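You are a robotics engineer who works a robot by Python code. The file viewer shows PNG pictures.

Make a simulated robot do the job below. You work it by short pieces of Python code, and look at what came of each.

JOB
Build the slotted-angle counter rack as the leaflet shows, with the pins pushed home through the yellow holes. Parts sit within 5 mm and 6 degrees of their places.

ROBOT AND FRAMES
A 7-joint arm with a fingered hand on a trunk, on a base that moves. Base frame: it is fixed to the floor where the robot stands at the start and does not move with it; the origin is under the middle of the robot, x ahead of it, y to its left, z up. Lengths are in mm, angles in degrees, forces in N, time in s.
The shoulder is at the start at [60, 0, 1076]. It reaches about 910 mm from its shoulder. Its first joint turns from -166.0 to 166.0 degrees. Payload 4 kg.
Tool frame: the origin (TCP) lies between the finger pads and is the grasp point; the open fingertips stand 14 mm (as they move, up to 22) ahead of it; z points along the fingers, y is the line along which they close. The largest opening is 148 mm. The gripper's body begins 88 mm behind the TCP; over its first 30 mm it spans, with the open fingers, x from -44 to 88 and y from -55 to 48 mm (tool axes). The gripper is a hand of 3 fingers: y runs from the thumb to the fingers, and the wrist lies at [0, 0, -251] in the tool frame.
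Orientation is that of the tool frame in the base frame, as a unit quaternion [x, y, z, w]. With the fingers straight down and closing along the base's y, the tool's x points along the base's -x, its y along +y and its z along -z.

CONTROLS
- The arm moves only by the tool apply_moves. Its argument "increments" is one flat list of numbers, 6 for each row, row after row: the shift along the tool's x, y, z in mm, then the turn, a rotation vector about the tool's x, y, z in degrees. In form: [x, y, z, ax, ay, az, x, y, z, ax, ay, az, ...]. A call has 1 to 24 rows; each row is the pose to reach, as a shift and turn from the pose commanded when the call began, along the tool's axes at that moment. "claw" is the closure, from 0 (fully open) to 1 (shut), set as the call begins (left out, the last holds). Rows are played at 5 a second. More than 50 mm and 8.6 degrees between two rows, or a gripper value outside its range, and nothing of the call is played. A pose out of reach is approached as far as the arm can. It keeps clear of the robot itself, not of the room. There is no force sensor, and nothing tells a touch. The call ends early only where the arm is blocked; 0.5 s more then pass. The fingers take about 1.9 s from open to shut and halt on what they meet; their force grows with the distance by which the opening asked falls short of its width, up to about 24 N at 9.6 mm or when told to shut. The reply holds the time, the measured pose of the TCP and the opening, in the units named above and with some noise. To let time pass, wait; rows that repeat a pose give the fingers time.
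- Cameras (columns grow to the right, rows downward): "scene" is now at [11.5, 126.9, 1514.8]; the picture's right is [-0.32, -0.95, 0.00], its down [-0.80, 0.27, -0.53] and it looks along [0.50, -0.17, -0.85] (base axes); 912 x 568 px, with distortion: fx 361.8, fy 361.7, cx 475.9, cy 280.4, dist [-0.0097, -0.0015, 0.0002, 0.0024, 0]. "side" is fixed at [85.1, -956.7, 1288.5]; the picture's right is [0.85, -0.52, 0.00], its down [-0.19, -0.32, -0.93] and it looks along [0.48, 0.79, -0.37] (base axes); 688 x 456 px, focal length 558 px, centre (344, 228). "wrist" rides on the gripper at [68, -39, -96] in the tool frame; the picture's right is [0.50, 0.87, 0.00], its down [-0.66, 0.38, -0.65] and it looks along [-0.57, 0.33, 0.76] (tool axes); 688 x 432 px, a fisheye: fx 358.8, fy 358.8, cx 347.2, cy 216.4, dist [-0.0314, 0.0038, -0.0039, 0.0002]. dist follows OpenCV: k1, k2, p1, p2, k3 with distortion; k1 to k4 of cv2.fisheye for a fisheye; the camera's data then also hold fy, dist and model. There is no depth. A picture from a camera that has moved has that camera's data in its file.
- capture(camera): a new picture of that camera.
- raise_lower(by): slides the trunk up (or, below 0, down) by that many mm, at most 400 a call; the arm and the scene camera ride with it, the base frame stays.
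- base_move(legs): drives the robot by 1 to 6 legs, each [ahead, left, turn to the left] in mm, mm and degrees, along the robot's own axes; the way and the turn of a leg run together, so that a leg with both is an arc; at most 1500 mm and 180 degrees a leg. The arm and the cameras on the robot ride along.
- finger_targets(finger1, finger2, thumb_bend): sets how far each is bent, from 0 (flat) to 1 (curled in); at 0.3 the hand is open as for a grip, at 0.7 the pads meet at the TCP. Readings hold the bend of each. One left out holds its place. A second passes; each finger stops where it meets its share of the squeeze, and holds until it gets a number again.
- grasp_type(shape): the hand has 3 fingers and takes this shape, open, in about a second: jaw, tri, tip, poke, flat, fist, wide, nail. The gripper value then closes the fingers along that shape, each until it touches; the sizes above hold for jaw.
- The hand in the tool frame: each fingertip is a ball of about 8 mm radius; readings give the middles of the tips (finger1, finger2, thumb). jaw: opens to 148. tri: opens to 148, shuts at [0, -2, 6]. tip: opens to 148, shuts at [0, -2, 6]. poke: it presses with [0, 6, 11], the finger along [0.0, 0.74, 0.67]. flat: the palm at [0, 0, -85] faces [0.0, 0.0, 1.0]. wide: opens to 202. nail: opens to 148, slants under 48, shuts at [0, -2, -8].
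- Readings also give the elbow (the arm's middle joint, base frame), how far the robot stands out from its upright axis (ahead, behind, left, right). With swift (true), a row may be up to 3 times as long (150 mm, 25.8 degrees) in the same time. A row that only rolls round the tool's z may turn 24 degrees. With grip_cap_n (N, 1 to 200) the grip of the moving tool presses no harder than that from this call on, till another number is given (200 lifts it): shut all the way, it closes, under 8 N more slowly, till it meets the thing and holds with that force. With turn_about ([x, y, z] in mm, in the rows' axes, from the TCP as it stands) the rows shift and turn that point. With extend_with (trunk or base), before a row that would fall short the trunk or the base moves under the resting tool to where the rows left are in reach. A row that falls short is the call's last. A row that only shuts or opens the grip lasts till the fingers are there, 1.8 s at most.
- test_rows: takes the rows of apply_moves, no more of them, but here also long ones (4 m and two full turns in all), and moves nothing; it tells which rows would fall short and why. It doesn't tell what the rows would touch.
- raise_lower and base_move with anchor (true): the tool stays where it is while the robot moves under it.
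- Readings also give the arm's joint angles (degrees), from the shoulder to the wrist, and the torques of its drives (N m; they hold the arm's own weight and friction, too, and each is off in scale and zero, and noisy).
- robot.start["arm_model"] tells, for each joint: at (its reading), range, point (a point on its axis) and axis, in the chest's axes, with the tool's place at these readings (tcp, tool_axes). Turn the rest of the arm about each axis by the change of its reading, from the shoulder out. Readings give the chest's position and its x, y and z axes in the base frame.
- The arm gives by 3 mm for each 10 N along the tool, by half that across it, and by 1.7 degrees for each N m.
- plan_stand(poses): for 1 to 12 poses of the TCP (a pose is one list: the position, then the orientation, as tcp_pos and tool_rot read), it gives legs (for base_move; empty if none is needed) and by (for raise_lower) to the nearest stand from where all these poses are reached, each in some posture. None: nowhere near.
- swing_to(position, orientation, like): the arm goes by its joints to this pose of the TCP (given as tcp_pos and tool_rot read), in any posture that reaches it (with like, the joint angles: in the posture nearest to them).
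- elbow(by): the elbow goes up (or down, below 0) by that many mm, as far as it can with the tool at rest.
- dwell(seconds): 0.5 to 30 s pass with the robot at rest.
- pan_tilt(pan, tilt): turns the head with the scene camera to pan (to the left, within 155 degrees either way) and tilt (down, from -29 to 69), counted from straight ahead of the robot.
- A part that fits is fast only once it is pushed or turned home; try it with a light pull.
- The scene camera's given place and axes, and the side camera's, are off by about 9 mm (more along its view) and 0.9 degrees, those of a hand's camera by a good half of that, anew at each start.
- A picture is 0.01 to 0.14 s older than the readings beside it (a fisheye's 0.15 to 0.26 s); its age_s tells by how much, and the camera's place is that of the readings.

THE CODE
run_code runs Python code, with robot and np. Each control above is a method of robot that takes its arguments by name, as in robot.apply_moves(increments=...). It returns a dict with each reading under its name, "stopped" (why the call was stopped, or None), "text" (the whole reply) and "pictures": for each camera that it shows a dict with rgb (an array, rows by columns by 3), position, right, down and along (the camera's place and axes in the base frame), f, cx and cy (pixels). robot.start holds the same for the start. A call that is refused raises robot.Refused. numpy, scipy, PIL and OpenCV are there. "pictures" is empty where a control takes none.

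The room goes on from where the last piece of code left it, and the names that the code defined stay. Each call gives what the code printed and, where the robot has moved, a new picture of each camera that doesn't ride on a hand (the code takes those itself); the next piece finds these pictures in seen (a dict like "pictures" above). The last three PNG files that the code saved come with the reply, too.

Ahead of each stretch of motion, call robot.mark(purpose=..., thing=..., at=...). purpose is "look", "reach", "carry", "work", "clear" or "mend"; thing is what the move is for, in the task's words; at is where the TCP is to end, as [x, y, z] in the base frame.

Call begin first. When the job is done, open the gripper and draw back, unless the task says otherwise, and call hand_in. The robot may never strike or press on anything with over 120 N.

Request:
begin()

```text
The code runs in /workdir/runs/start0.
clock: 0.0
tcp_pos: [192.3, -266.5, 1144.8]
tool_rot: [-0.001, 1.0, 0.0, 0.0]
gripper_width: 148.2
shape: jaw
bend: [0.3, 0.3, 0.3]
fingertips: [[70.6, 41.2, 6.1], [-71.3, 41.3, 6.0], [0.6, -82.1, 5.7]]
joint angles: [5.5, -17.5, -45.7, 110.5, -12.6, 82.1, -138.1]
joint torques: [-0.41, -0.13, 1.35, -6.7, -0.07, 0.0, -0.01]
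elbow: [-19.0, -17.7, 1404.6]
trunk travel left (down, up): [-511.0, 79.0]
robot x, y, heading: [-0.8, 1.8, -0.2]
stands out: [275.0, 285.0, 318.0, 357.0]
chest position: [-0.5, -1.9, 1076.2]
chest axes: [[1.0, 0.0, 0.0], [0.0, 1.0, 0.0], [0.0, 0.0, 1.0]]
head pan, tilt: [-18.6, 58.1]
at 0 s; pictures: scene, side
```

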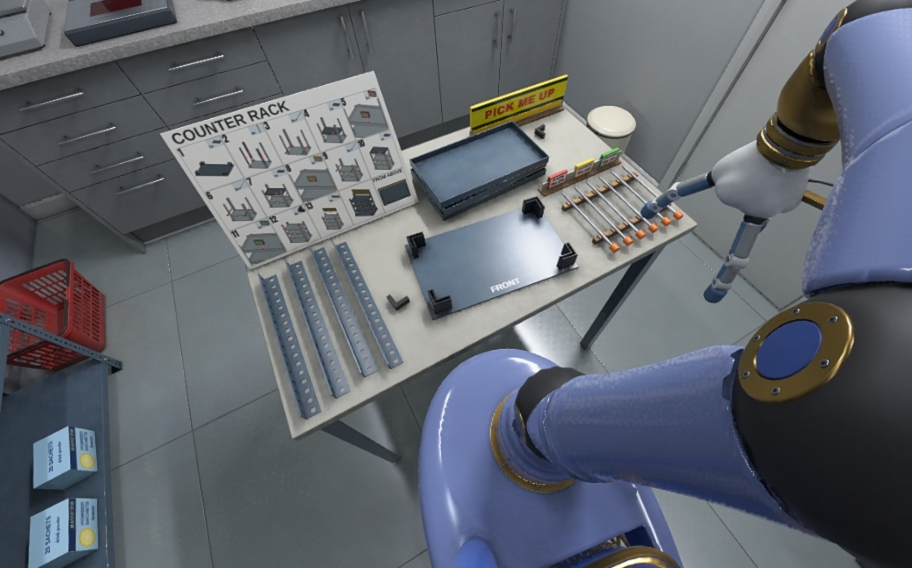

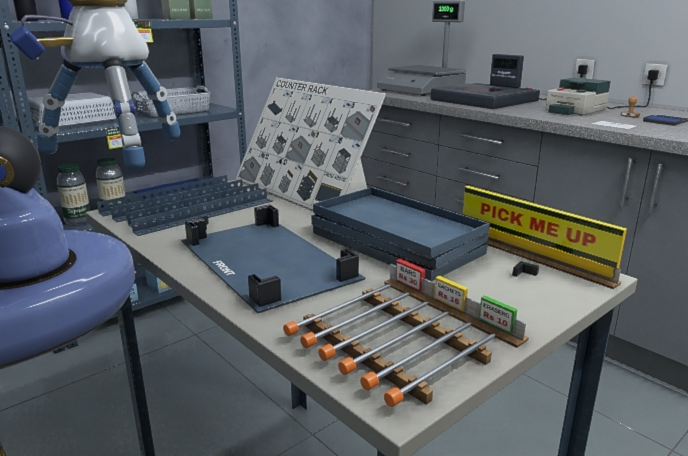

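```python
from PIL import Image
import cv2, os, json
print(robot.start.keys())
print(robot.start['arm_model'])
P=robot.start['pictures']
for k,v in P.items():
    print(k,{a:b for a,b in v.items() if a!='rgb'}, v['rgb'].shape)
def crop(im,box,s,name):
    I=Image.fromarray(im).crop(box); I=I.resize((int(I.width*s),int(I.height*s)),Image.LANCZOS); I.save(name)
crop(P['scene']['rgb'],(150,60,430,280),5,'a.png')
crop(P['scene']['rgb'],(230,60,710,450),3,'b.png')
crop(P['side']['rgb'],(80,60,650,440),2.5,'c.png')
```

```text
dict_keys(['stopped', 'text', 'clock', 'tcp_pos', 'tool_rot', 'gripper_width', 'shape', 'bend', 'fingertips', 'joint angles', 'joint torques', 'elbow', 'trunk travel left (down, up)', 'robot x, y, heading', 'stands out', 'chest position', 'chest axes', 'head pan, tilt', 'pictures', 'arm_model'])
{'at': [5.46, -17.53, -45.73, 110.52, -12.58, 82.11, -138.06], 'range': [[-164.0, 164.0], [-84.0, 118.0], [-147.0, 147.0], [2.0, 147.0], [-164.0, 164.0], [-115.0, 115.0], [-172.0, 172.0]], 'point': [[60.0, 0.0, -161.7], [60.1, 0.0, 0.2], [29.8, 2.9, 96.5], [-19.2, -18.7, 328.8], [46.7, -103.9, 349.9], [192.2, -266.0, 319.7], [192.2, -266.0, 249.7]], 'axis': [[0.0, 0.0, -1.0], [0.0951, 0.9955, 0.0], [-0.2999, 0.0286, 0.9536], [0.7461, 0.6299, 0.2157], [0.6619, -0.7369, -0.1373], [0.744, 0.6682, 0.0], [-0.0001, 0.0, -1.0]], 'slides': [False, False, False, False, False, False, False], 'tcp': [192.2, -266.0, 69.0], 'tool_axes': [[-1.0, 0.0002, 0.0001], [0.0002, 1.0, 0.0], [-0.0001, 0.0, -1.0]]}
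scene {'position': array([  11.5,  126.9, 1514.8]), 'right': array([-0.3195, -0.9476,  0.    ]), 'down': array([-0.8045,  0.2712, -0.5283]), 'along': array([ 0.5006, -0.1688, -0.849 ]), 'f': 361.8, 'cx': 475.9, 'cy': 280.4, 'fy': 361.7, 'dist': array([-0.0097, -0.0015,  0.0002,  0.0024,  0.    ]), 'model': 'radial', 'age_s': 0.044} (568, 912, 3)
wrist {'position': array([ 124. , -305.3, 1241.7]), 'right': array([-0.5013,  0.8653, -0.0009]), 'down': array([0.655 , 0.3801, 0.6531]), 'along': array([ 0.5655,  0.3267, -0.7573]), 'f': 358.8, 'cx': 347.2, 'cy': 216.4, 'fy': 358.8, 'dist': array([-0.0314,  0.0038, -0.0039,  0.0002]), 'model': 'fisheye', 'age_s': 0.222} (432, 688, 3)
side {'position': array([  85.1, -956.7, 1288.5]), 'right': array([ 0.8533, -0.5214,  0.    ]), 'down': array([-0.1925, -0.3151, -0.9293]), 'along': array([ 0.4846,  0.793 , -0.3692]), 'f': 557.6, 'cx': 344.0, 'cy': 228.0, 'age_s': 0.049} (456, 688, 3)
at 0 s; pictures: a.png, b.png, c.png
```

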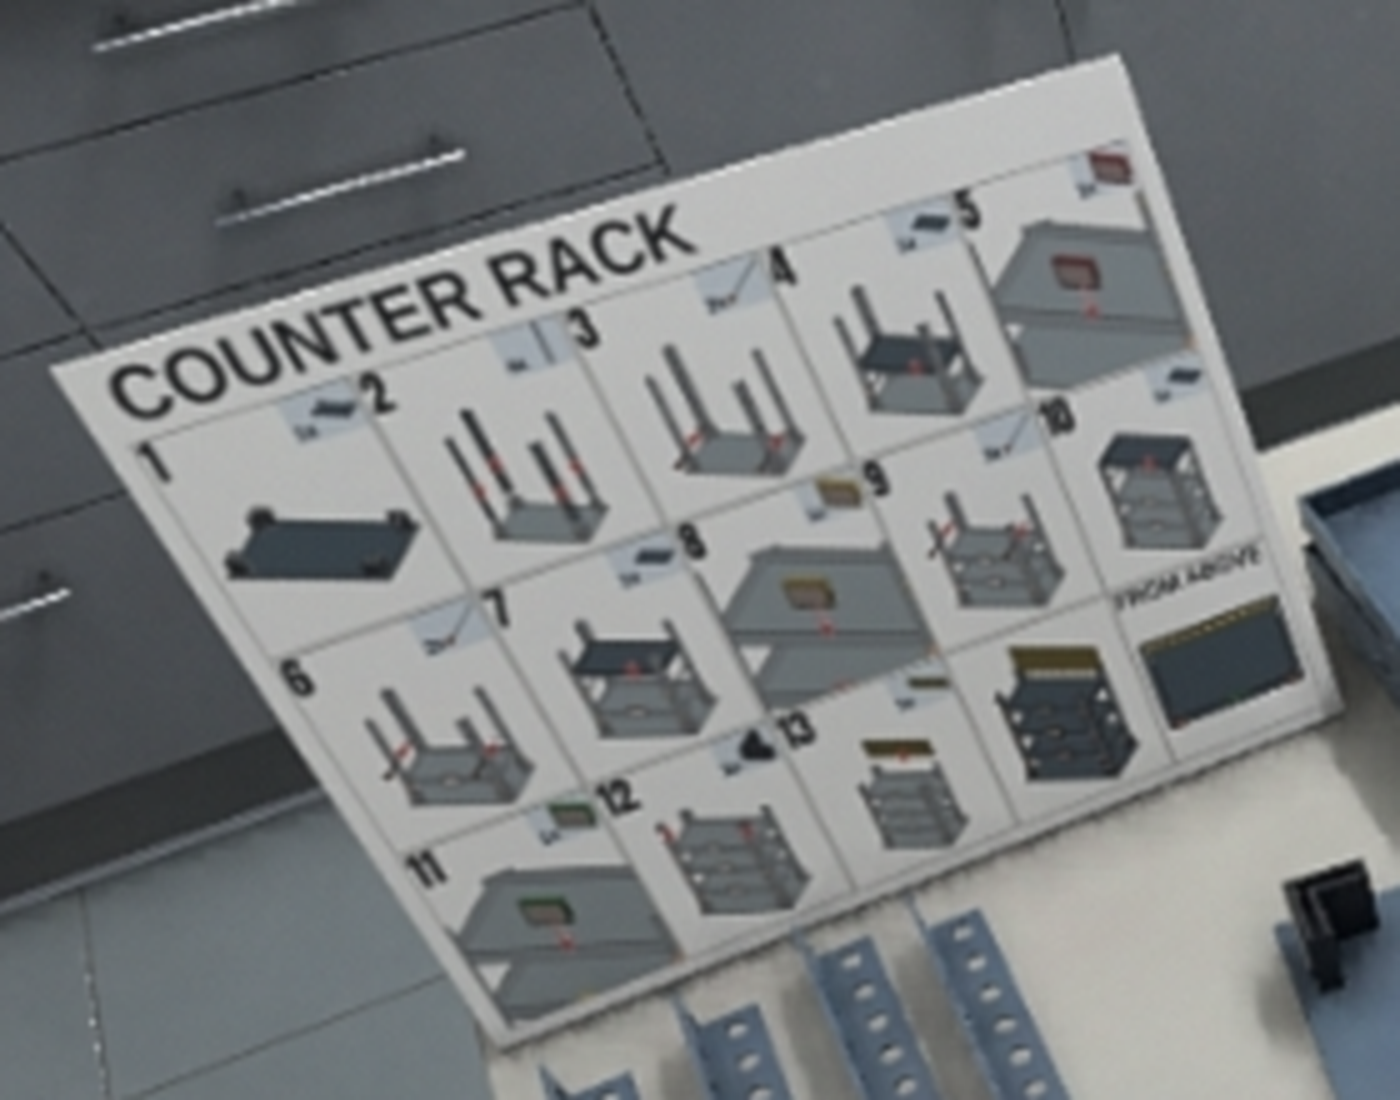

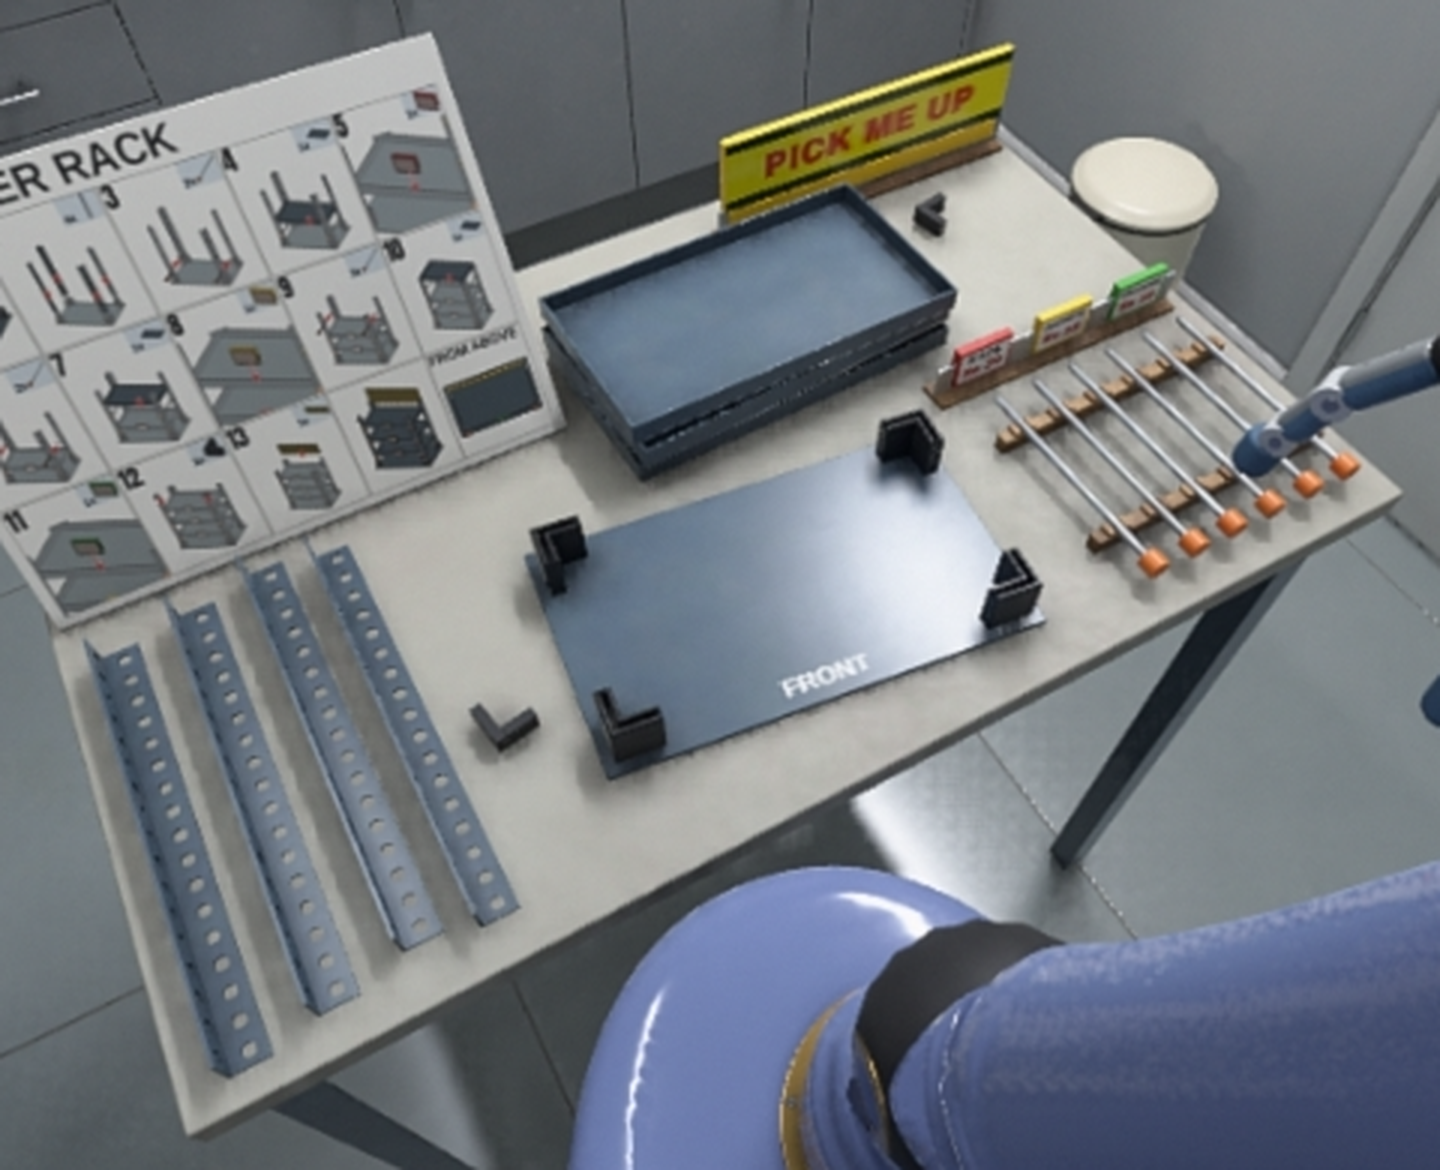

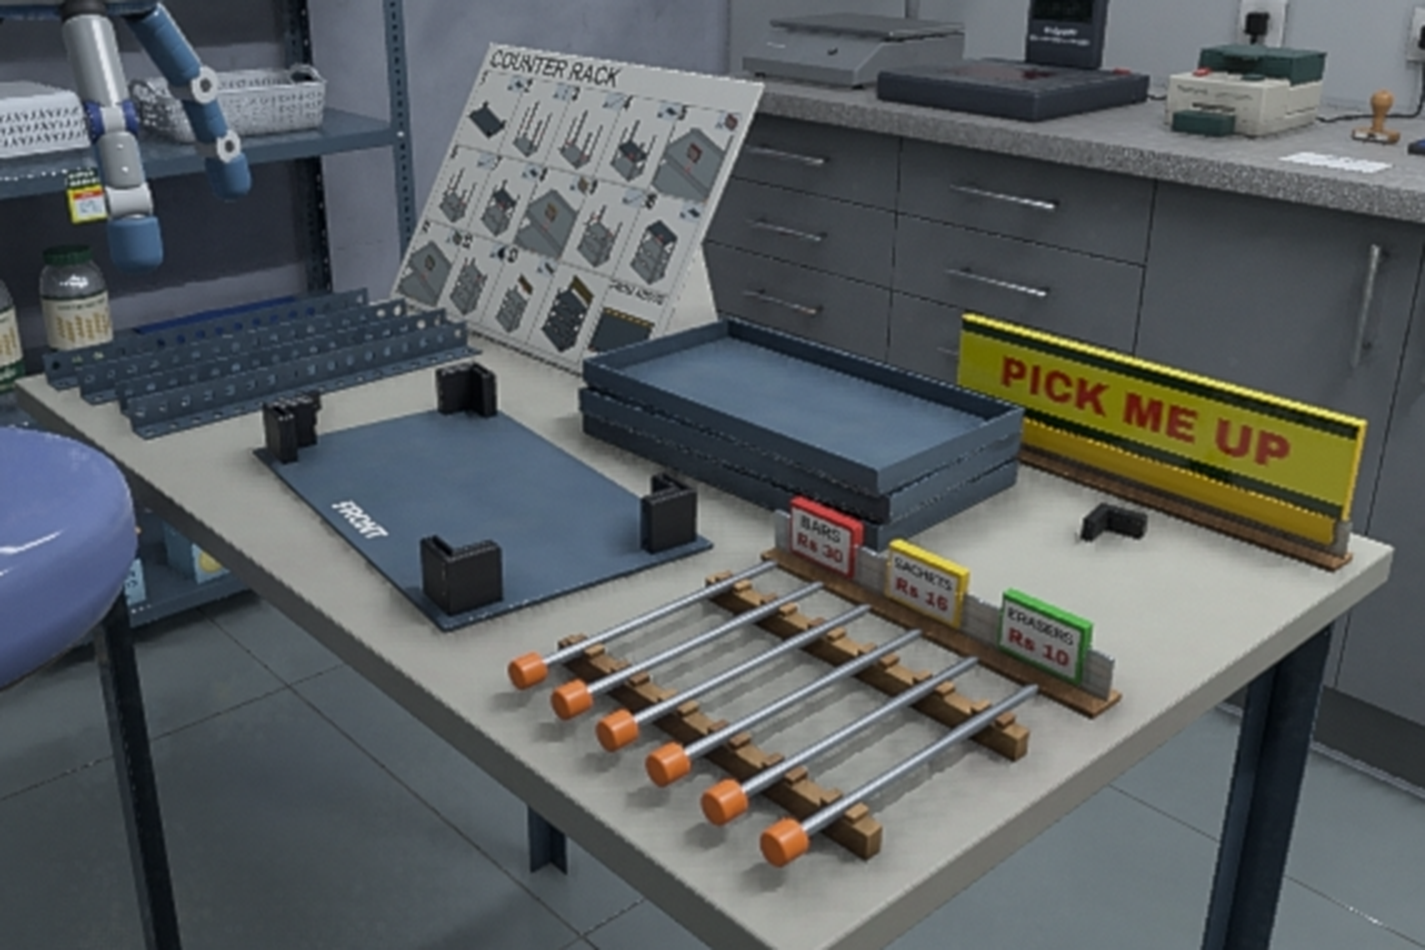

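```python
import time
from scipy.spatial.transform import Rotation as Rot
def cap(cam,n=1):
    ims=[]
    for i in range(n):
        r=robot.capture(camera=cam); p=r['pictures'][cam]; ims.append(p['rgb'].astype(np.float32))
    p=dict(p); p['rgb']=np.clip(np.mean(ims,0)+0.5,0,255).astype(np.uint8); p['r']={k:v for k,v in r.items() if k!='pictures'}
    return p
t=time.time()
S0=cap('scene',8); D0=cap('side',8); W0=cap('wrist',4)
print(time.time()-t, S0['r']['text'])
Image.fromarray(W0['rgb']).resize((1376,864),Image.LANCZOS).save('a.png')
crop(S0['rgb'],(150,60,430,280),5,'b.png')
crop(S0['rgb'],(240,230,430,440),6,'c.png')
```

```text
15.399092197418213 taken
at 0 s; pictures: a.png, b.png, c.png
```

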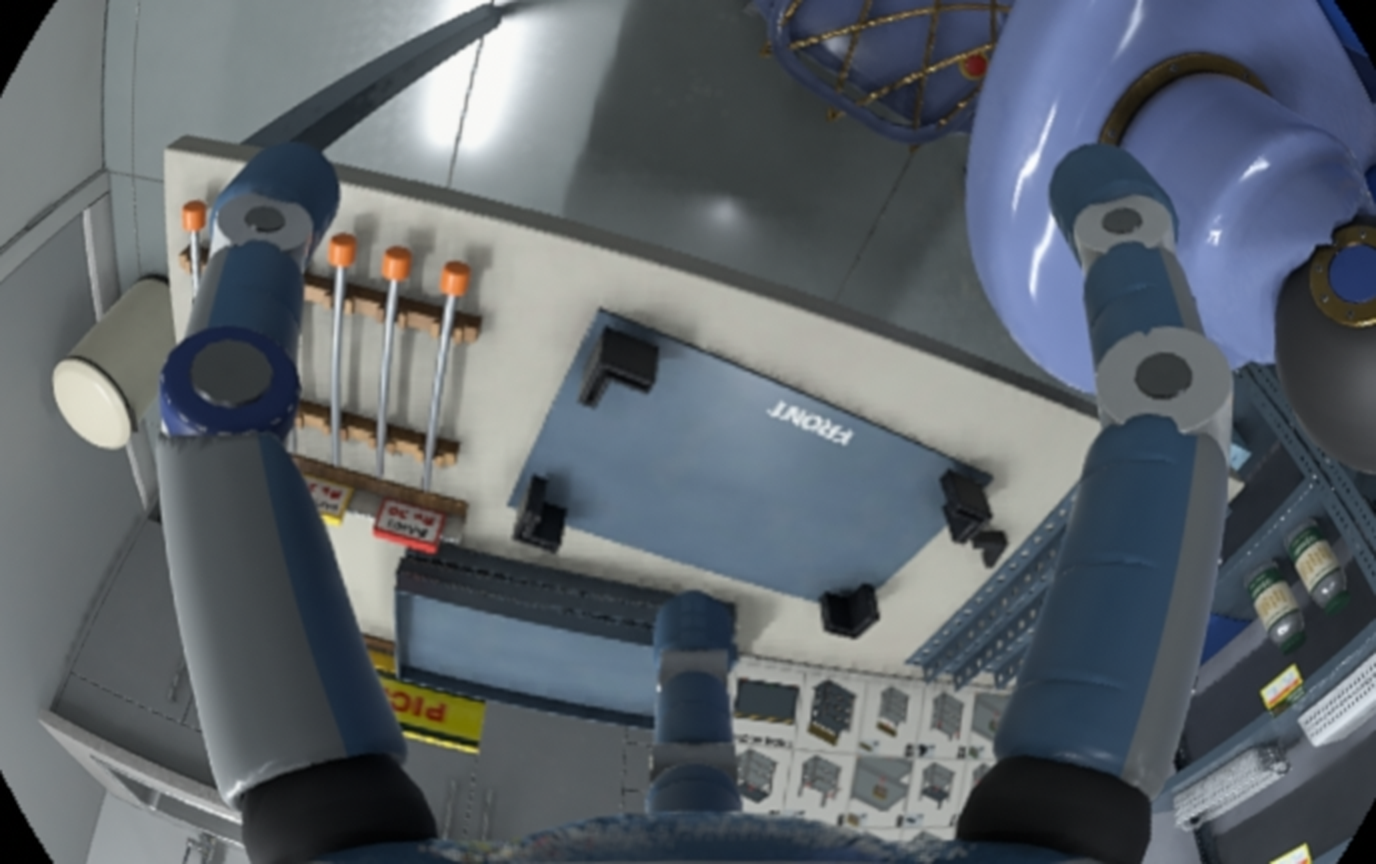

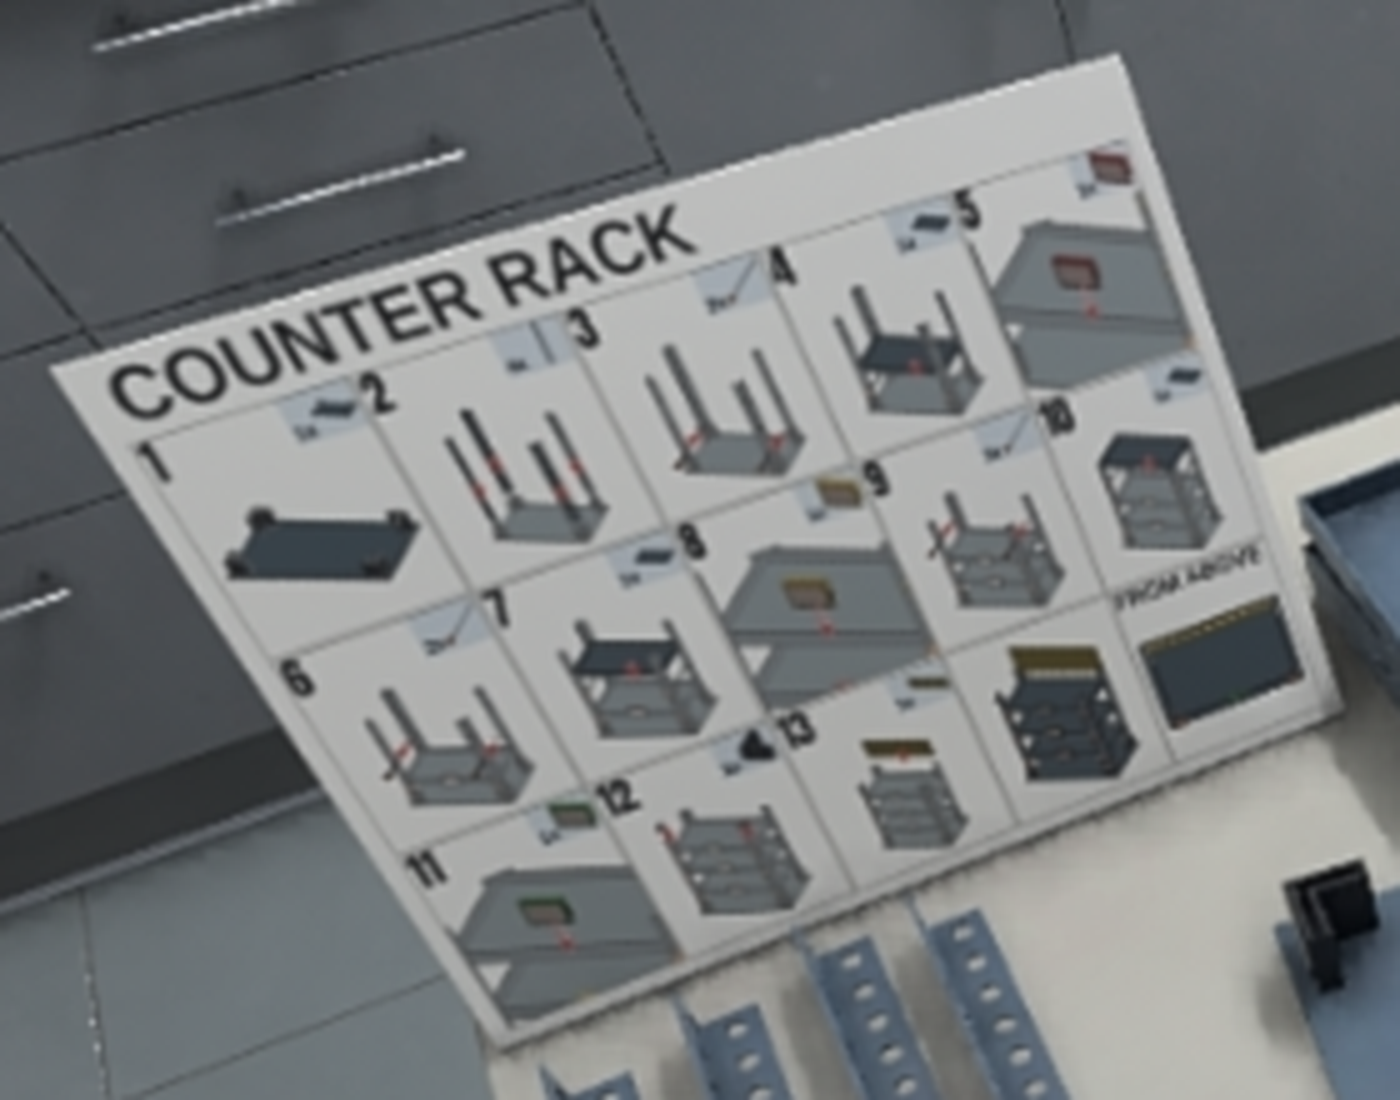

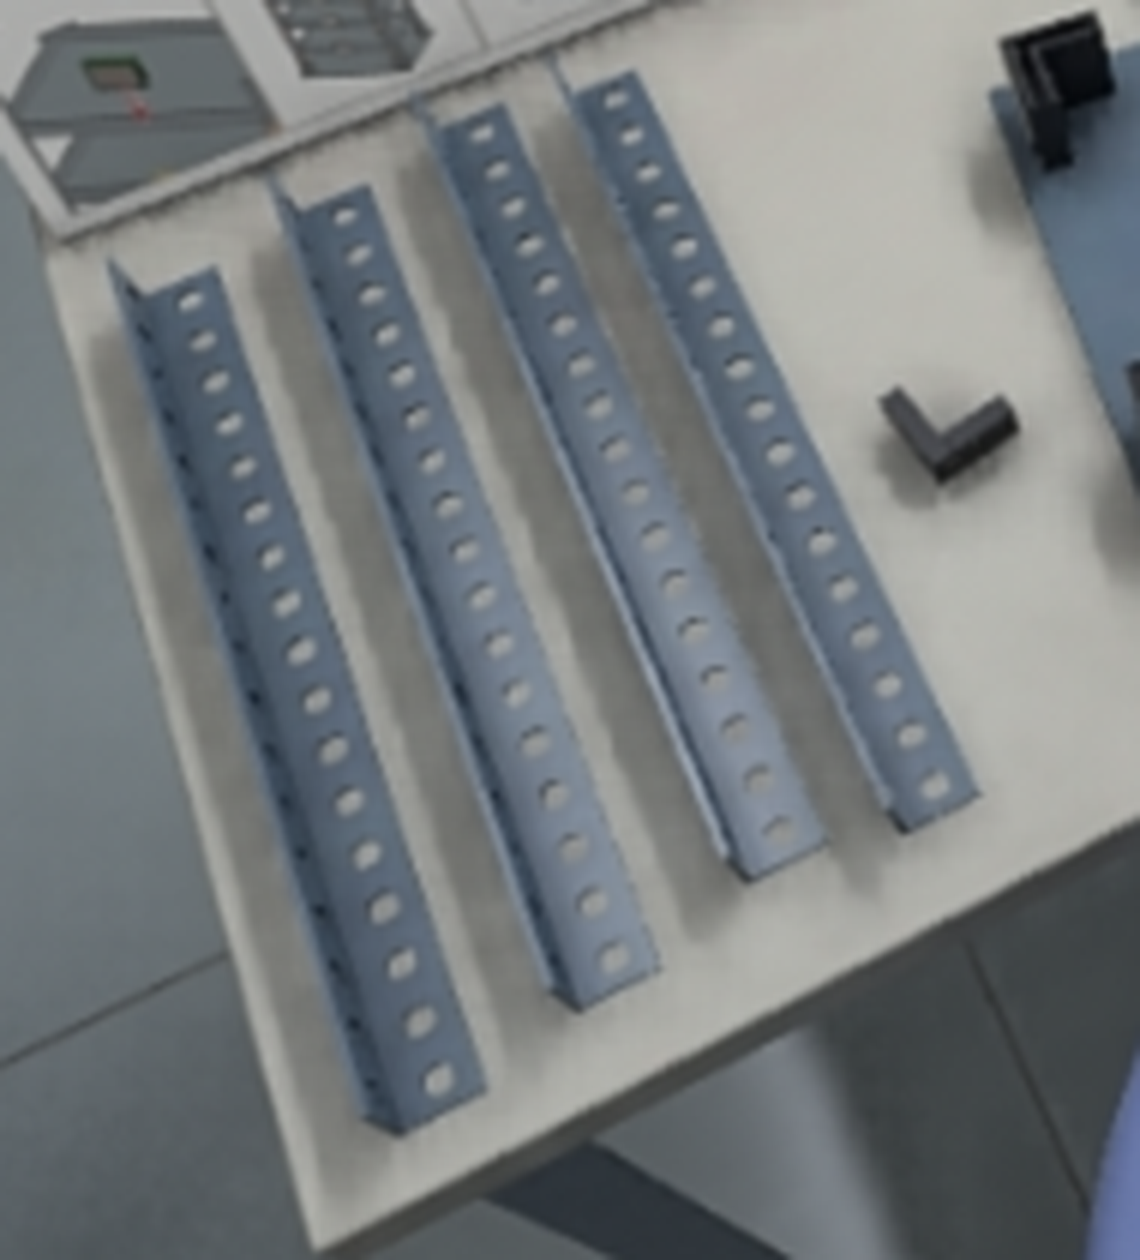

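```python
from scipy.optimize import least_squares
def camR(p): 
    M=np.array([p['right'],p['down'],p['along']],float).T
    U,s,Vt=np.linalg.svd(M); return U@Vt
def Kof(p): return np.array([[p['f'],0,p['cx']],[0,p.get('fy',p['f']),p['cy']],[0,0,1.]])
def proj(p,X):
    X=np.atleast_2d(np.array(X,float)); Y=(X-p['position'])@camR(p)
    if p.get('model')=='fisheye':
        r=np.hypot(Y[:,0],Y[:,1])+1e-12; th=np.arctan2(r,Y[:,2]); k=p['dist']
        td=th*(1+k[0]*th**2+k[1]*th**4+k[2]*th**6+k[3]*th**8)
        x=Y[:,0]/r*td; y=Y[:,1]/r*td
    else:
        x=Y[:,0]/Y[:,2]; y=Y[:,1]/Y[:,2]
        if 'dist' in p:
            k1,k2,p1,p2,k3=p['dist']; r2=x*x+y*y; f=1+k1*r2+k2*r2*r2+k3*r2**3
            x,y=x*f+2*p1*x*y+p2*(r2+2*x*x), y*f+p1*(r2+2*y*y)+2*p2*x*y
    return np.stack([x*p['f']+p['cx'],y*p.get('fy',p['f'])+p['cy']],1)
def ray(p,uv):
    uv=np.atleast_2d(np.array(uv,float)); x=(uv[:,0]-p['cx'])/p['f']; y=(uv[:,1]-p['cy'])/p.get('fy',p['f'])
    if p.get('model')=='fisheye':
        td=np.hypot(x,y)+1e-12; th=td.copy(); k=p['dist']
        for i in range(20): th=td/(1+k[0]*th**2+k[1]*th**4+k[2]*th**6+k[3]*th**8)
        d=np.stack([x/td*np.sin(th),y/td*np.sin(th),np.cos(th)],1)
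    else:
        if 'dist' in p:
            q=cv2.undistortPoints(uv.reshape(-1,1,2),Kof(p),np.array(p['dist'])).reshape(-1,2); x,y=q[:,0],q[:,1]
        d=np.stack([x,y,np.ones_like(x)],1); d/=np.linalg.norm(d,axis=1)[:,None]
    return d@camR(p).T
def onz(p,uv,z):
    d=ray(p,uv); t=(z-p['position'][2])/d[:,2]; return p['position']+d*t[:,None]
def onplane(p,uv,P0,n):
    d=ray(p,uv); n=np.array(n,float); t=((np.array(P0)-p['position'])@n)/(d@n); return p['position']+d*t[:,None]
def tri(*obs):
    A=np.zeros((3,3)); b=np.zeros(3)
    for p,uv in obs:
        d=ray(p,uv)[0]; M=np.eye(3)-np.outer(d,d); A+=M; b+=M@p['position']
    X=np.linalg.solve(A,b)
    return X,[np.round(proj(p,X)[0]-uv,1) for p,uv in obs]
np.set_printoptions(precision=1,suppress=True,linewidth=160)
from PIL import ImageDraw
def view(p,box,s,name,pts=None,lines=None,grid=10,gamma=1.0):
    im=p['rgb'] if isinstance(p,dict) else p
    if gamma!=1: im=(255*(im/255.)**gamma).astype(np.uint8)
    x0,y0,x1,y1=box
    I=Image.fromarray(im).crop(box).resize((int((x1-x0)*s),int((y1-y0)*s)),Image.BICUBIC); d=ImageDraw.Draw(I)
    T=lambda u,v:((u+0.5-x0)*s,(v+0.5-y0)*s)
    if grid:
        for u in range((x0//grid+1)*grid,x1,grid):
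            a=T(u,0)[0]; d.line([a,0,a,8],fill=(255,255,0)); d.text((a-8,9),str(u),fill=(255,255,0))
            for v in range((y0//grid+1)*grid,y1,grid):
                b=T(0,v)[1]; d.point([(a,b),(a+1,b),(a,b+1),(a+1,b+1)],fill=(255,0,255))
        for v in range((y0//grid+1)*grid,y1,grid):
            b=T(0,v)[1]; d.line([0,b,8,b],fill=(255,255,0)); d.text((10,b-5),str(v),fill=(255,255,0))
    if pts is not None:
        for u,v in proj(p,pts):
            a,b=T(u,v); d.ellipse([a-2,b-2,a+2,b+2],outline=(255,0,0))
    if lines is not None:
        for A,B in lines:
            q=proj(p,np.linspace(A,B,12)); d.line([T(*w) for w in q],fill=(255,40,40),width=1)
    I.save(name)
view(S0,(395,185,595,330),7,'a.png',gamma=0.7)
view(D0,(170,190,380,320),7,'b.png',gamma=0.7)
view(W0,(240,140,520,330),5,'c.png',gamma=0.7)
```

```text
at 0 s; pictures: a.png, b.png, c.png
```

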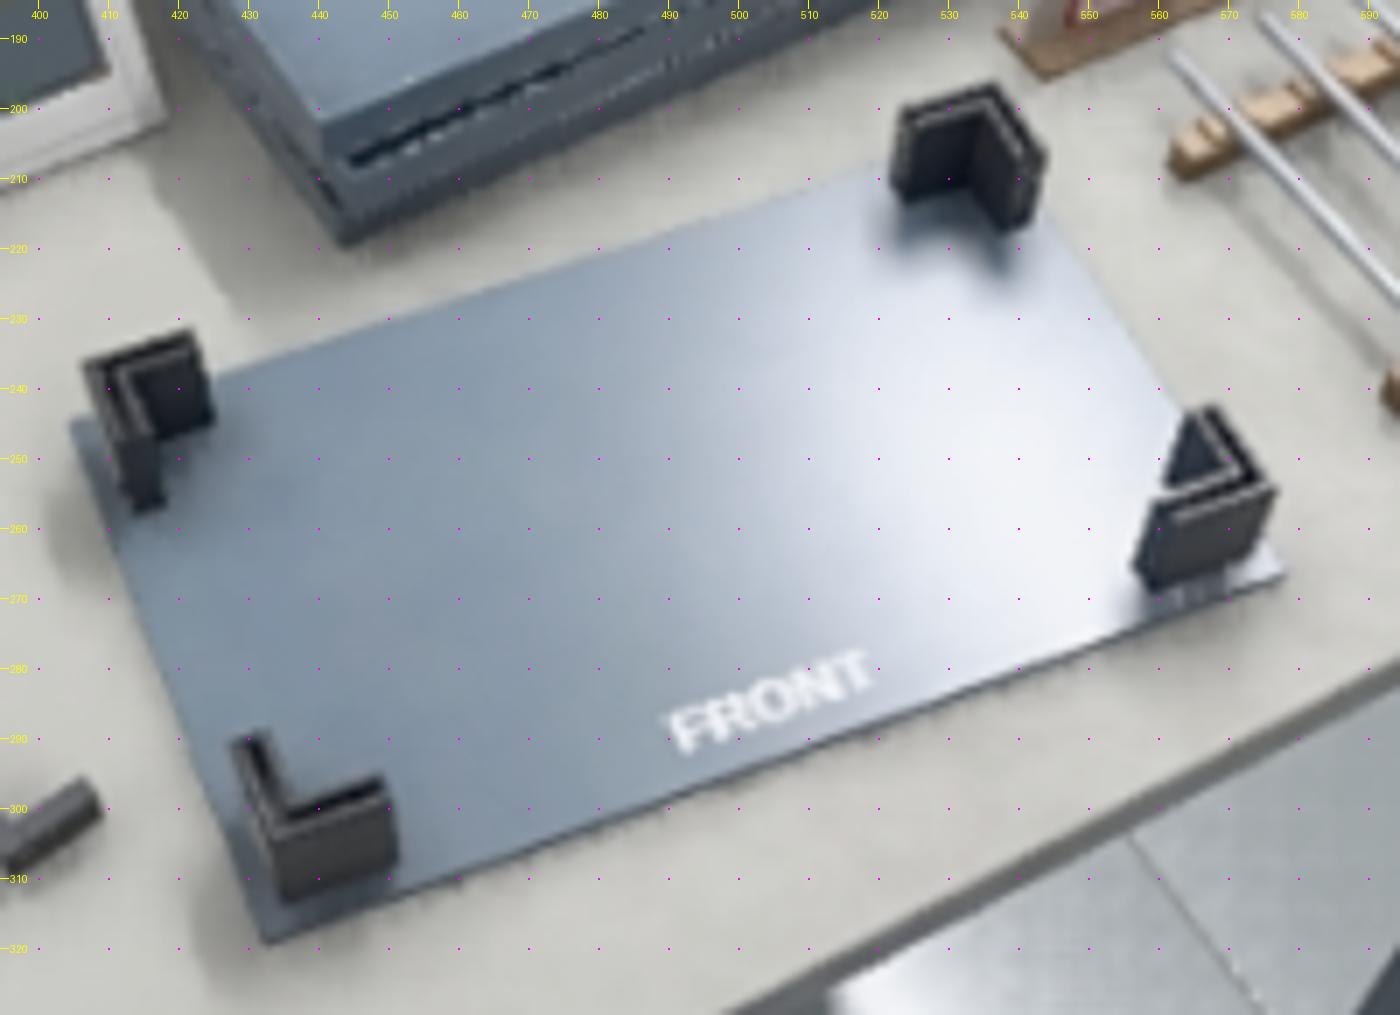

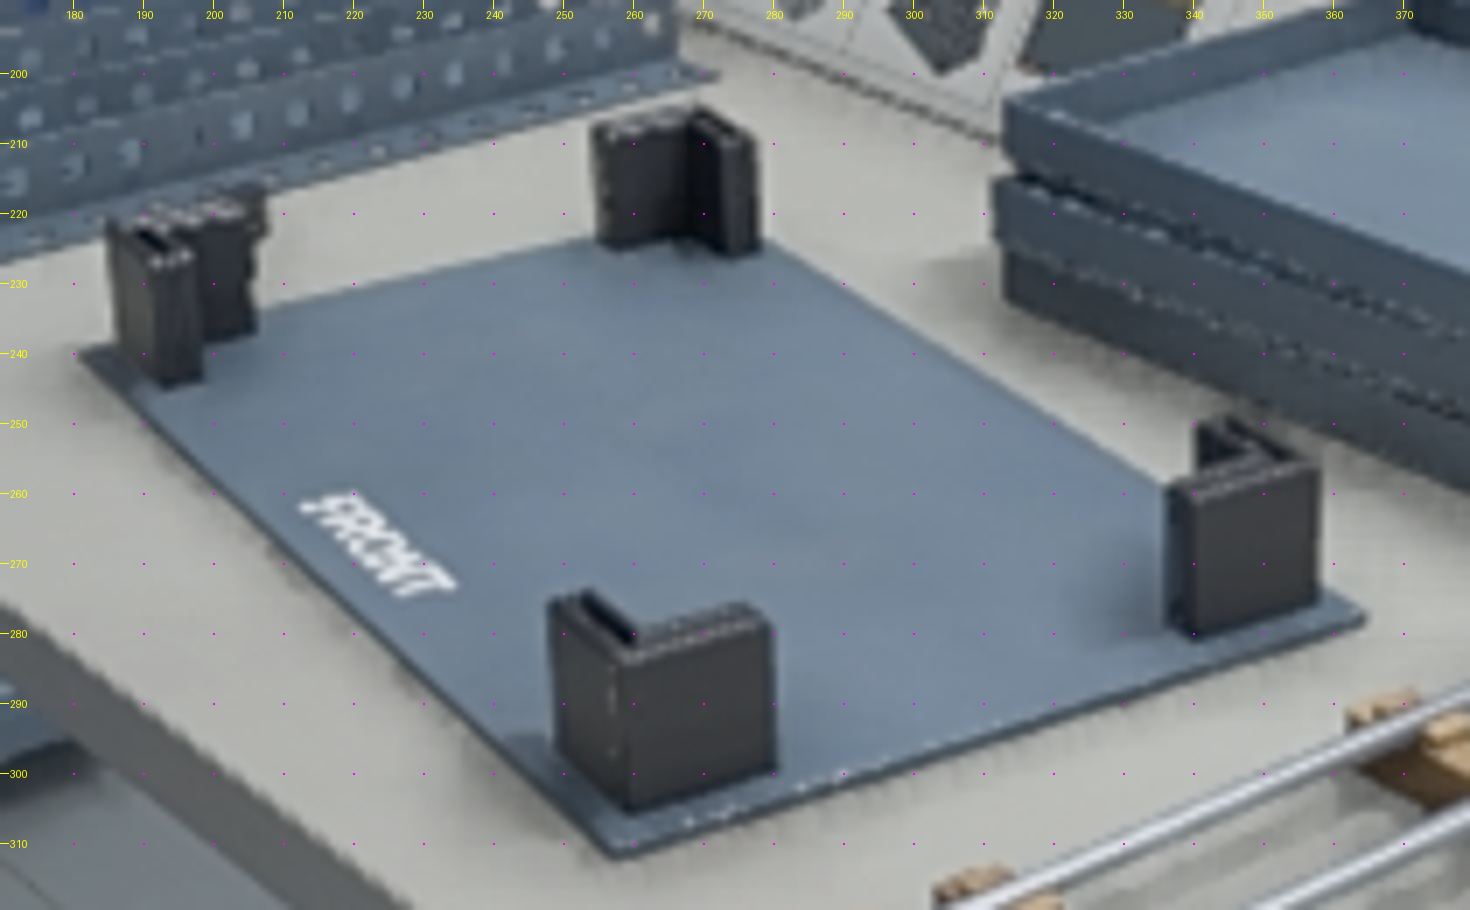

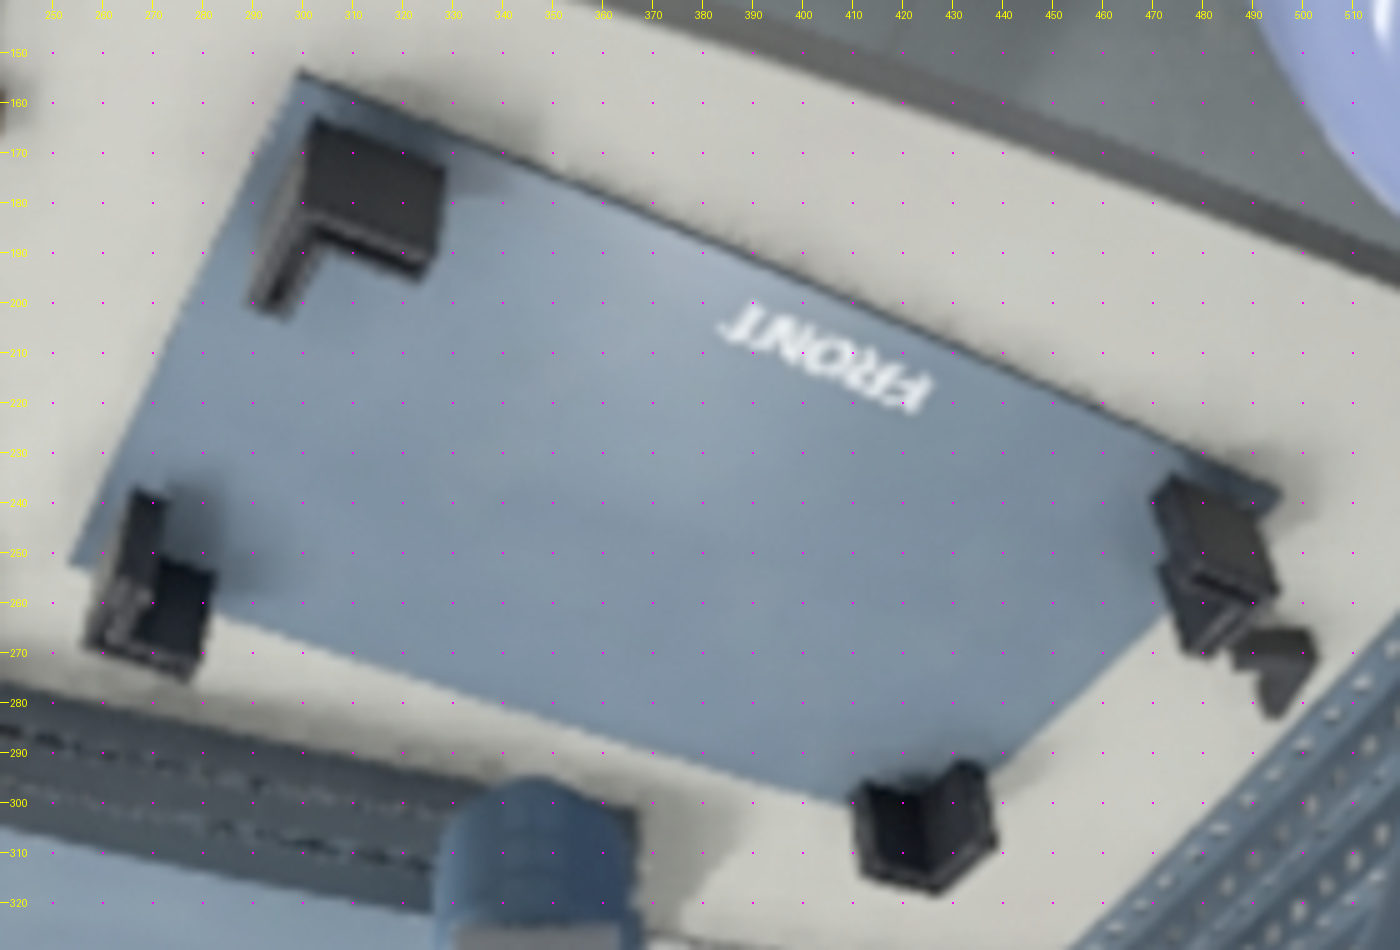

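```python
print('FL',tri((S0,(432.8,319.2)),(D0,(180.5,240.3)),(W0,(496,238))))
print('FR',tri((S0,(578.3,266.5)),(D0,(257.5,311.5)),(W0,(299.5,153.5))))
print('BR',tri((D0,(364.5,278)),(W0,(253,252.5))))
print('sock FR top',tri((S0,(577,254.3)),(D0,(258,284)),(W0,(299.5,183))))
print('sock FL top',tri((S0,(432.8,303.5)),(D0,(184.7,221)),(W0,(495.3,259))))
print('sock BR top',tri((S0,(536.5,196.5)),(D0,(358,256)),(W0,(256,269))))
print('sock BL top',tri((S0,(406.3,236)),(D0,(269,204.3)),(W0,(427,319))))
view(S0,(530,110,700,260),8,'a.png',gamma=0.8)
view(D0,(270,240,540,420),5.5,'b.png',gamma=0.8)
view(D0,(300,170,650,300),4.5,'c.png',gamma=0.8)
```

```text
FL (array([343.6, 106.7, 844.7]), [array([0.6, 1. ]), array([-0.9,  1.3]), array([-0.8,  3.1])])
FR (array([ 365.8, -237.2,  843. ]), [array([1.4, 1. ]), array([-0.4,  1.8]), array([0.3, 4.6])])
BR (array([ 570.3, -228.9,  844.9]), [array([-0.8,  1.2]), array([-0.5,  1.4])])
sock FR top (array([ 374.9, -226.4,  885.2]), [array([1. , 0.2]), array([0.3, 1.1]), array([1.3, 2.1])])
sock FL top (array([355. ,  99.1, 886.8]), [array([0.6, 1.3]), array([-0.6,  1.4]), array([-0.7,  3.5])])
sock BR top (array([ 565.2, -215.9,  881.1]), [array([ 0.7, -0.5]), array([-0.6,  2.3]), array([0.9, 2.5])])
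sock BL top (array([543.4, 110.9, 883.2]), [array([0.2, 0.2]), array([-0.8,  1.8]), array([-0.3,  2.5])])
at 0 s; pictures: a.png, b.png, c.png
```

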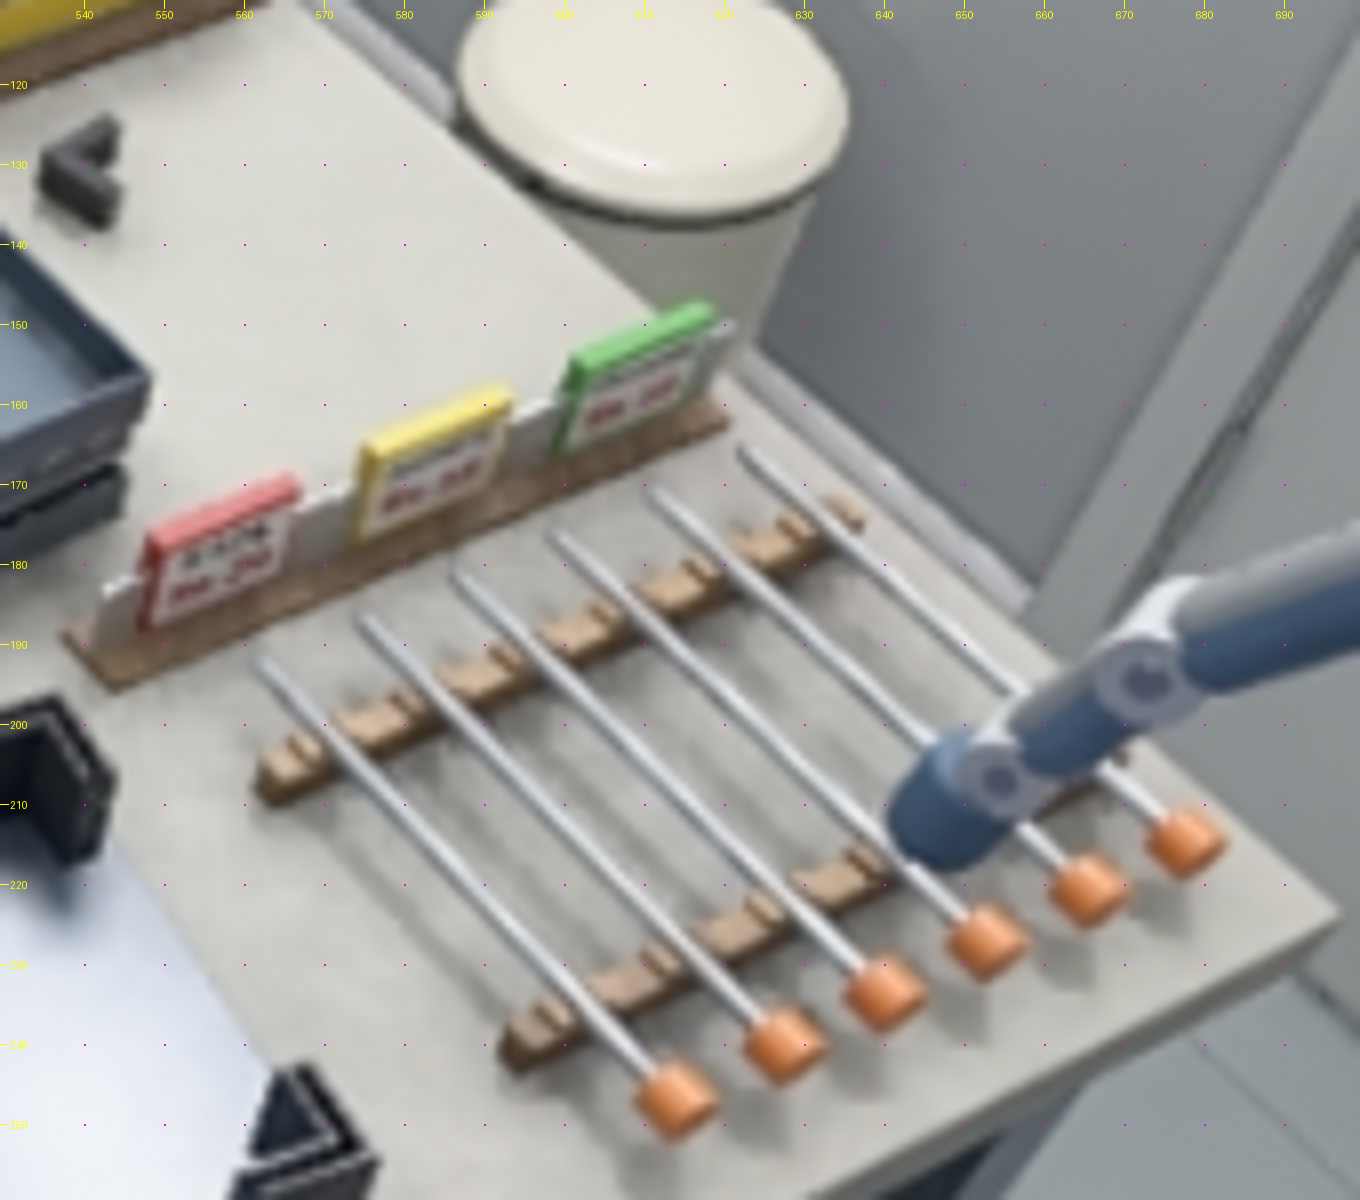

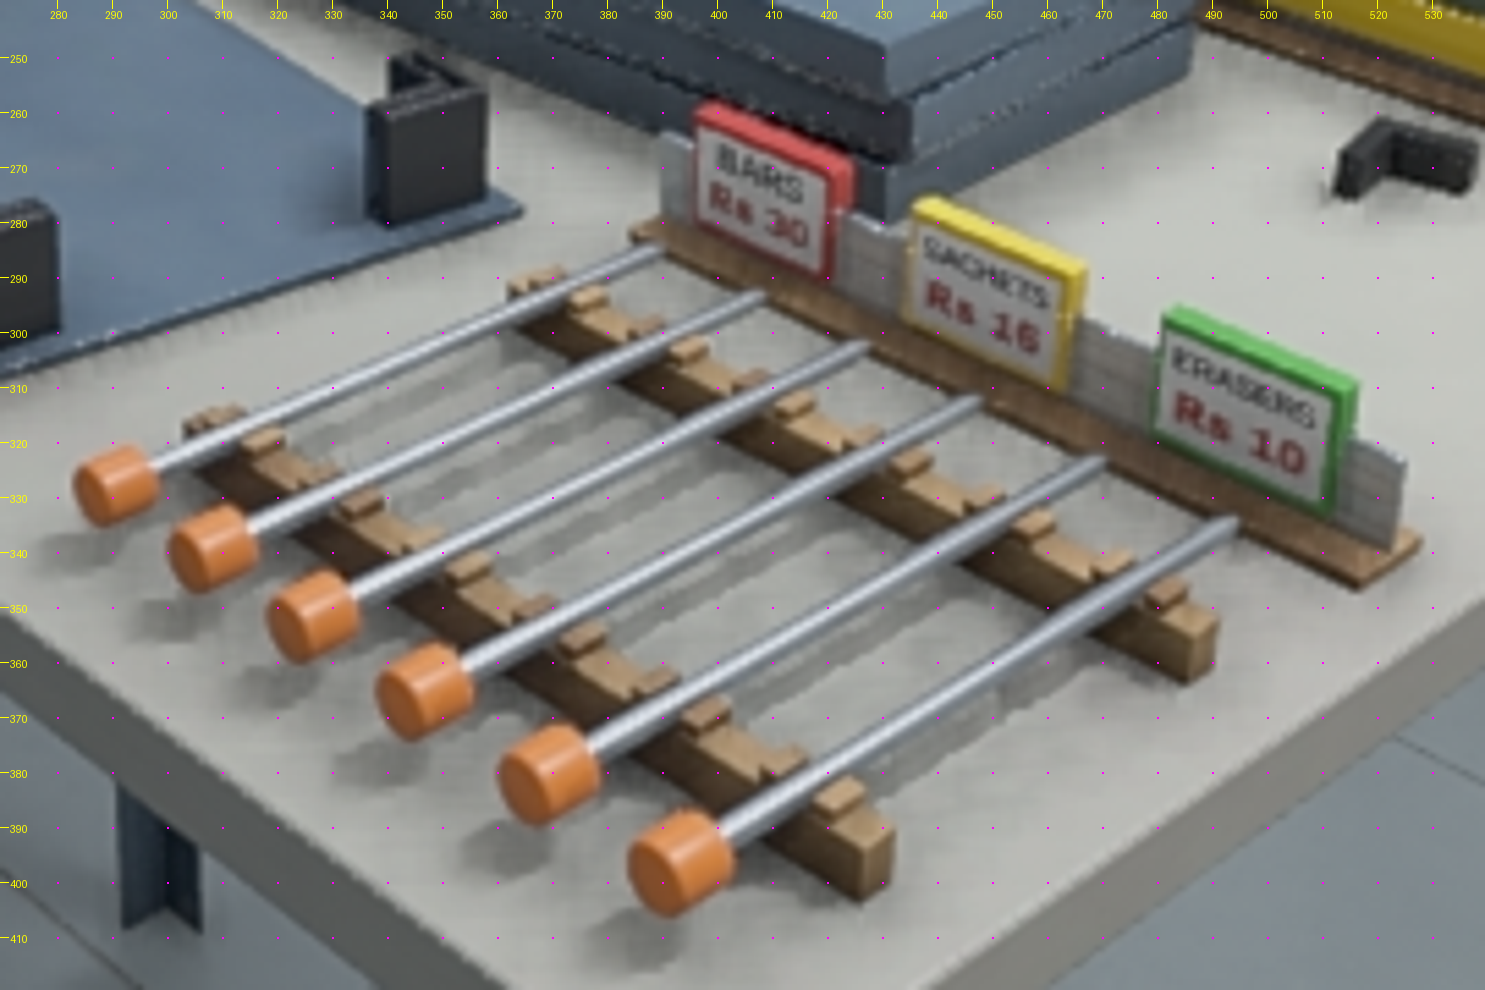

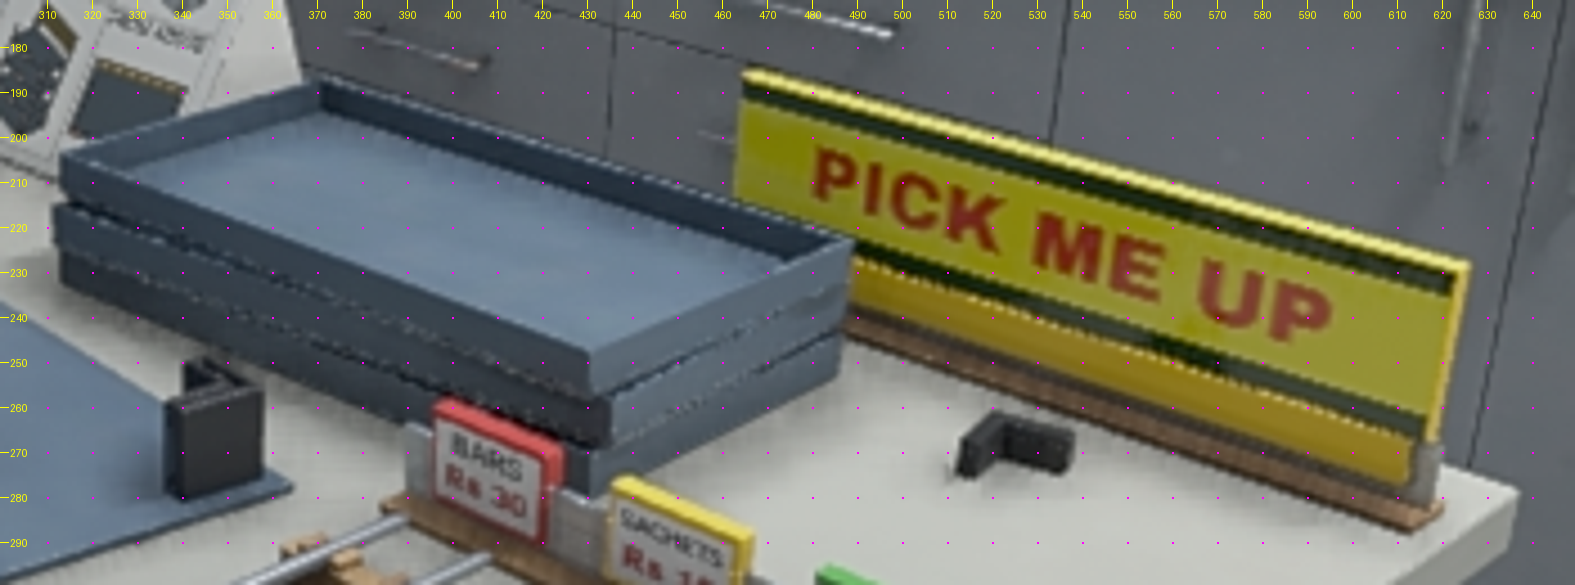

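```python
for i in range(3):
    p=cap('wrist'); print(p['position'],np.round(p['along'],4).tolist(), p['r'])
view(S0,(400,65,580,230),7,'a.png',gamma=0.7)
view(D0,(80,150,290,250),7,'b.png',gamma=0.7)
view(D0,(30,0,200,180),6,'c.png',gamma=0.7)
```

```text
[ 124.  -305.3 1241.7] [0.5655, 0.3267, -0.7573] {'stopped': None, 'text': 'taken', 'taken': ''}
[ 124.  -305.3 1241.7] [0.5655, 0.3267, -0.7573] {'stopped': None, 'text': 'taken', 'taken': ''}
[ 124.  -305.3 1241.7] [0.5655, 0.3267, -0.7573] {'stopped': None, 'text': 'taken', 'taken': ''}
at 0 s; pictures: a.png, b.png, c.png
```

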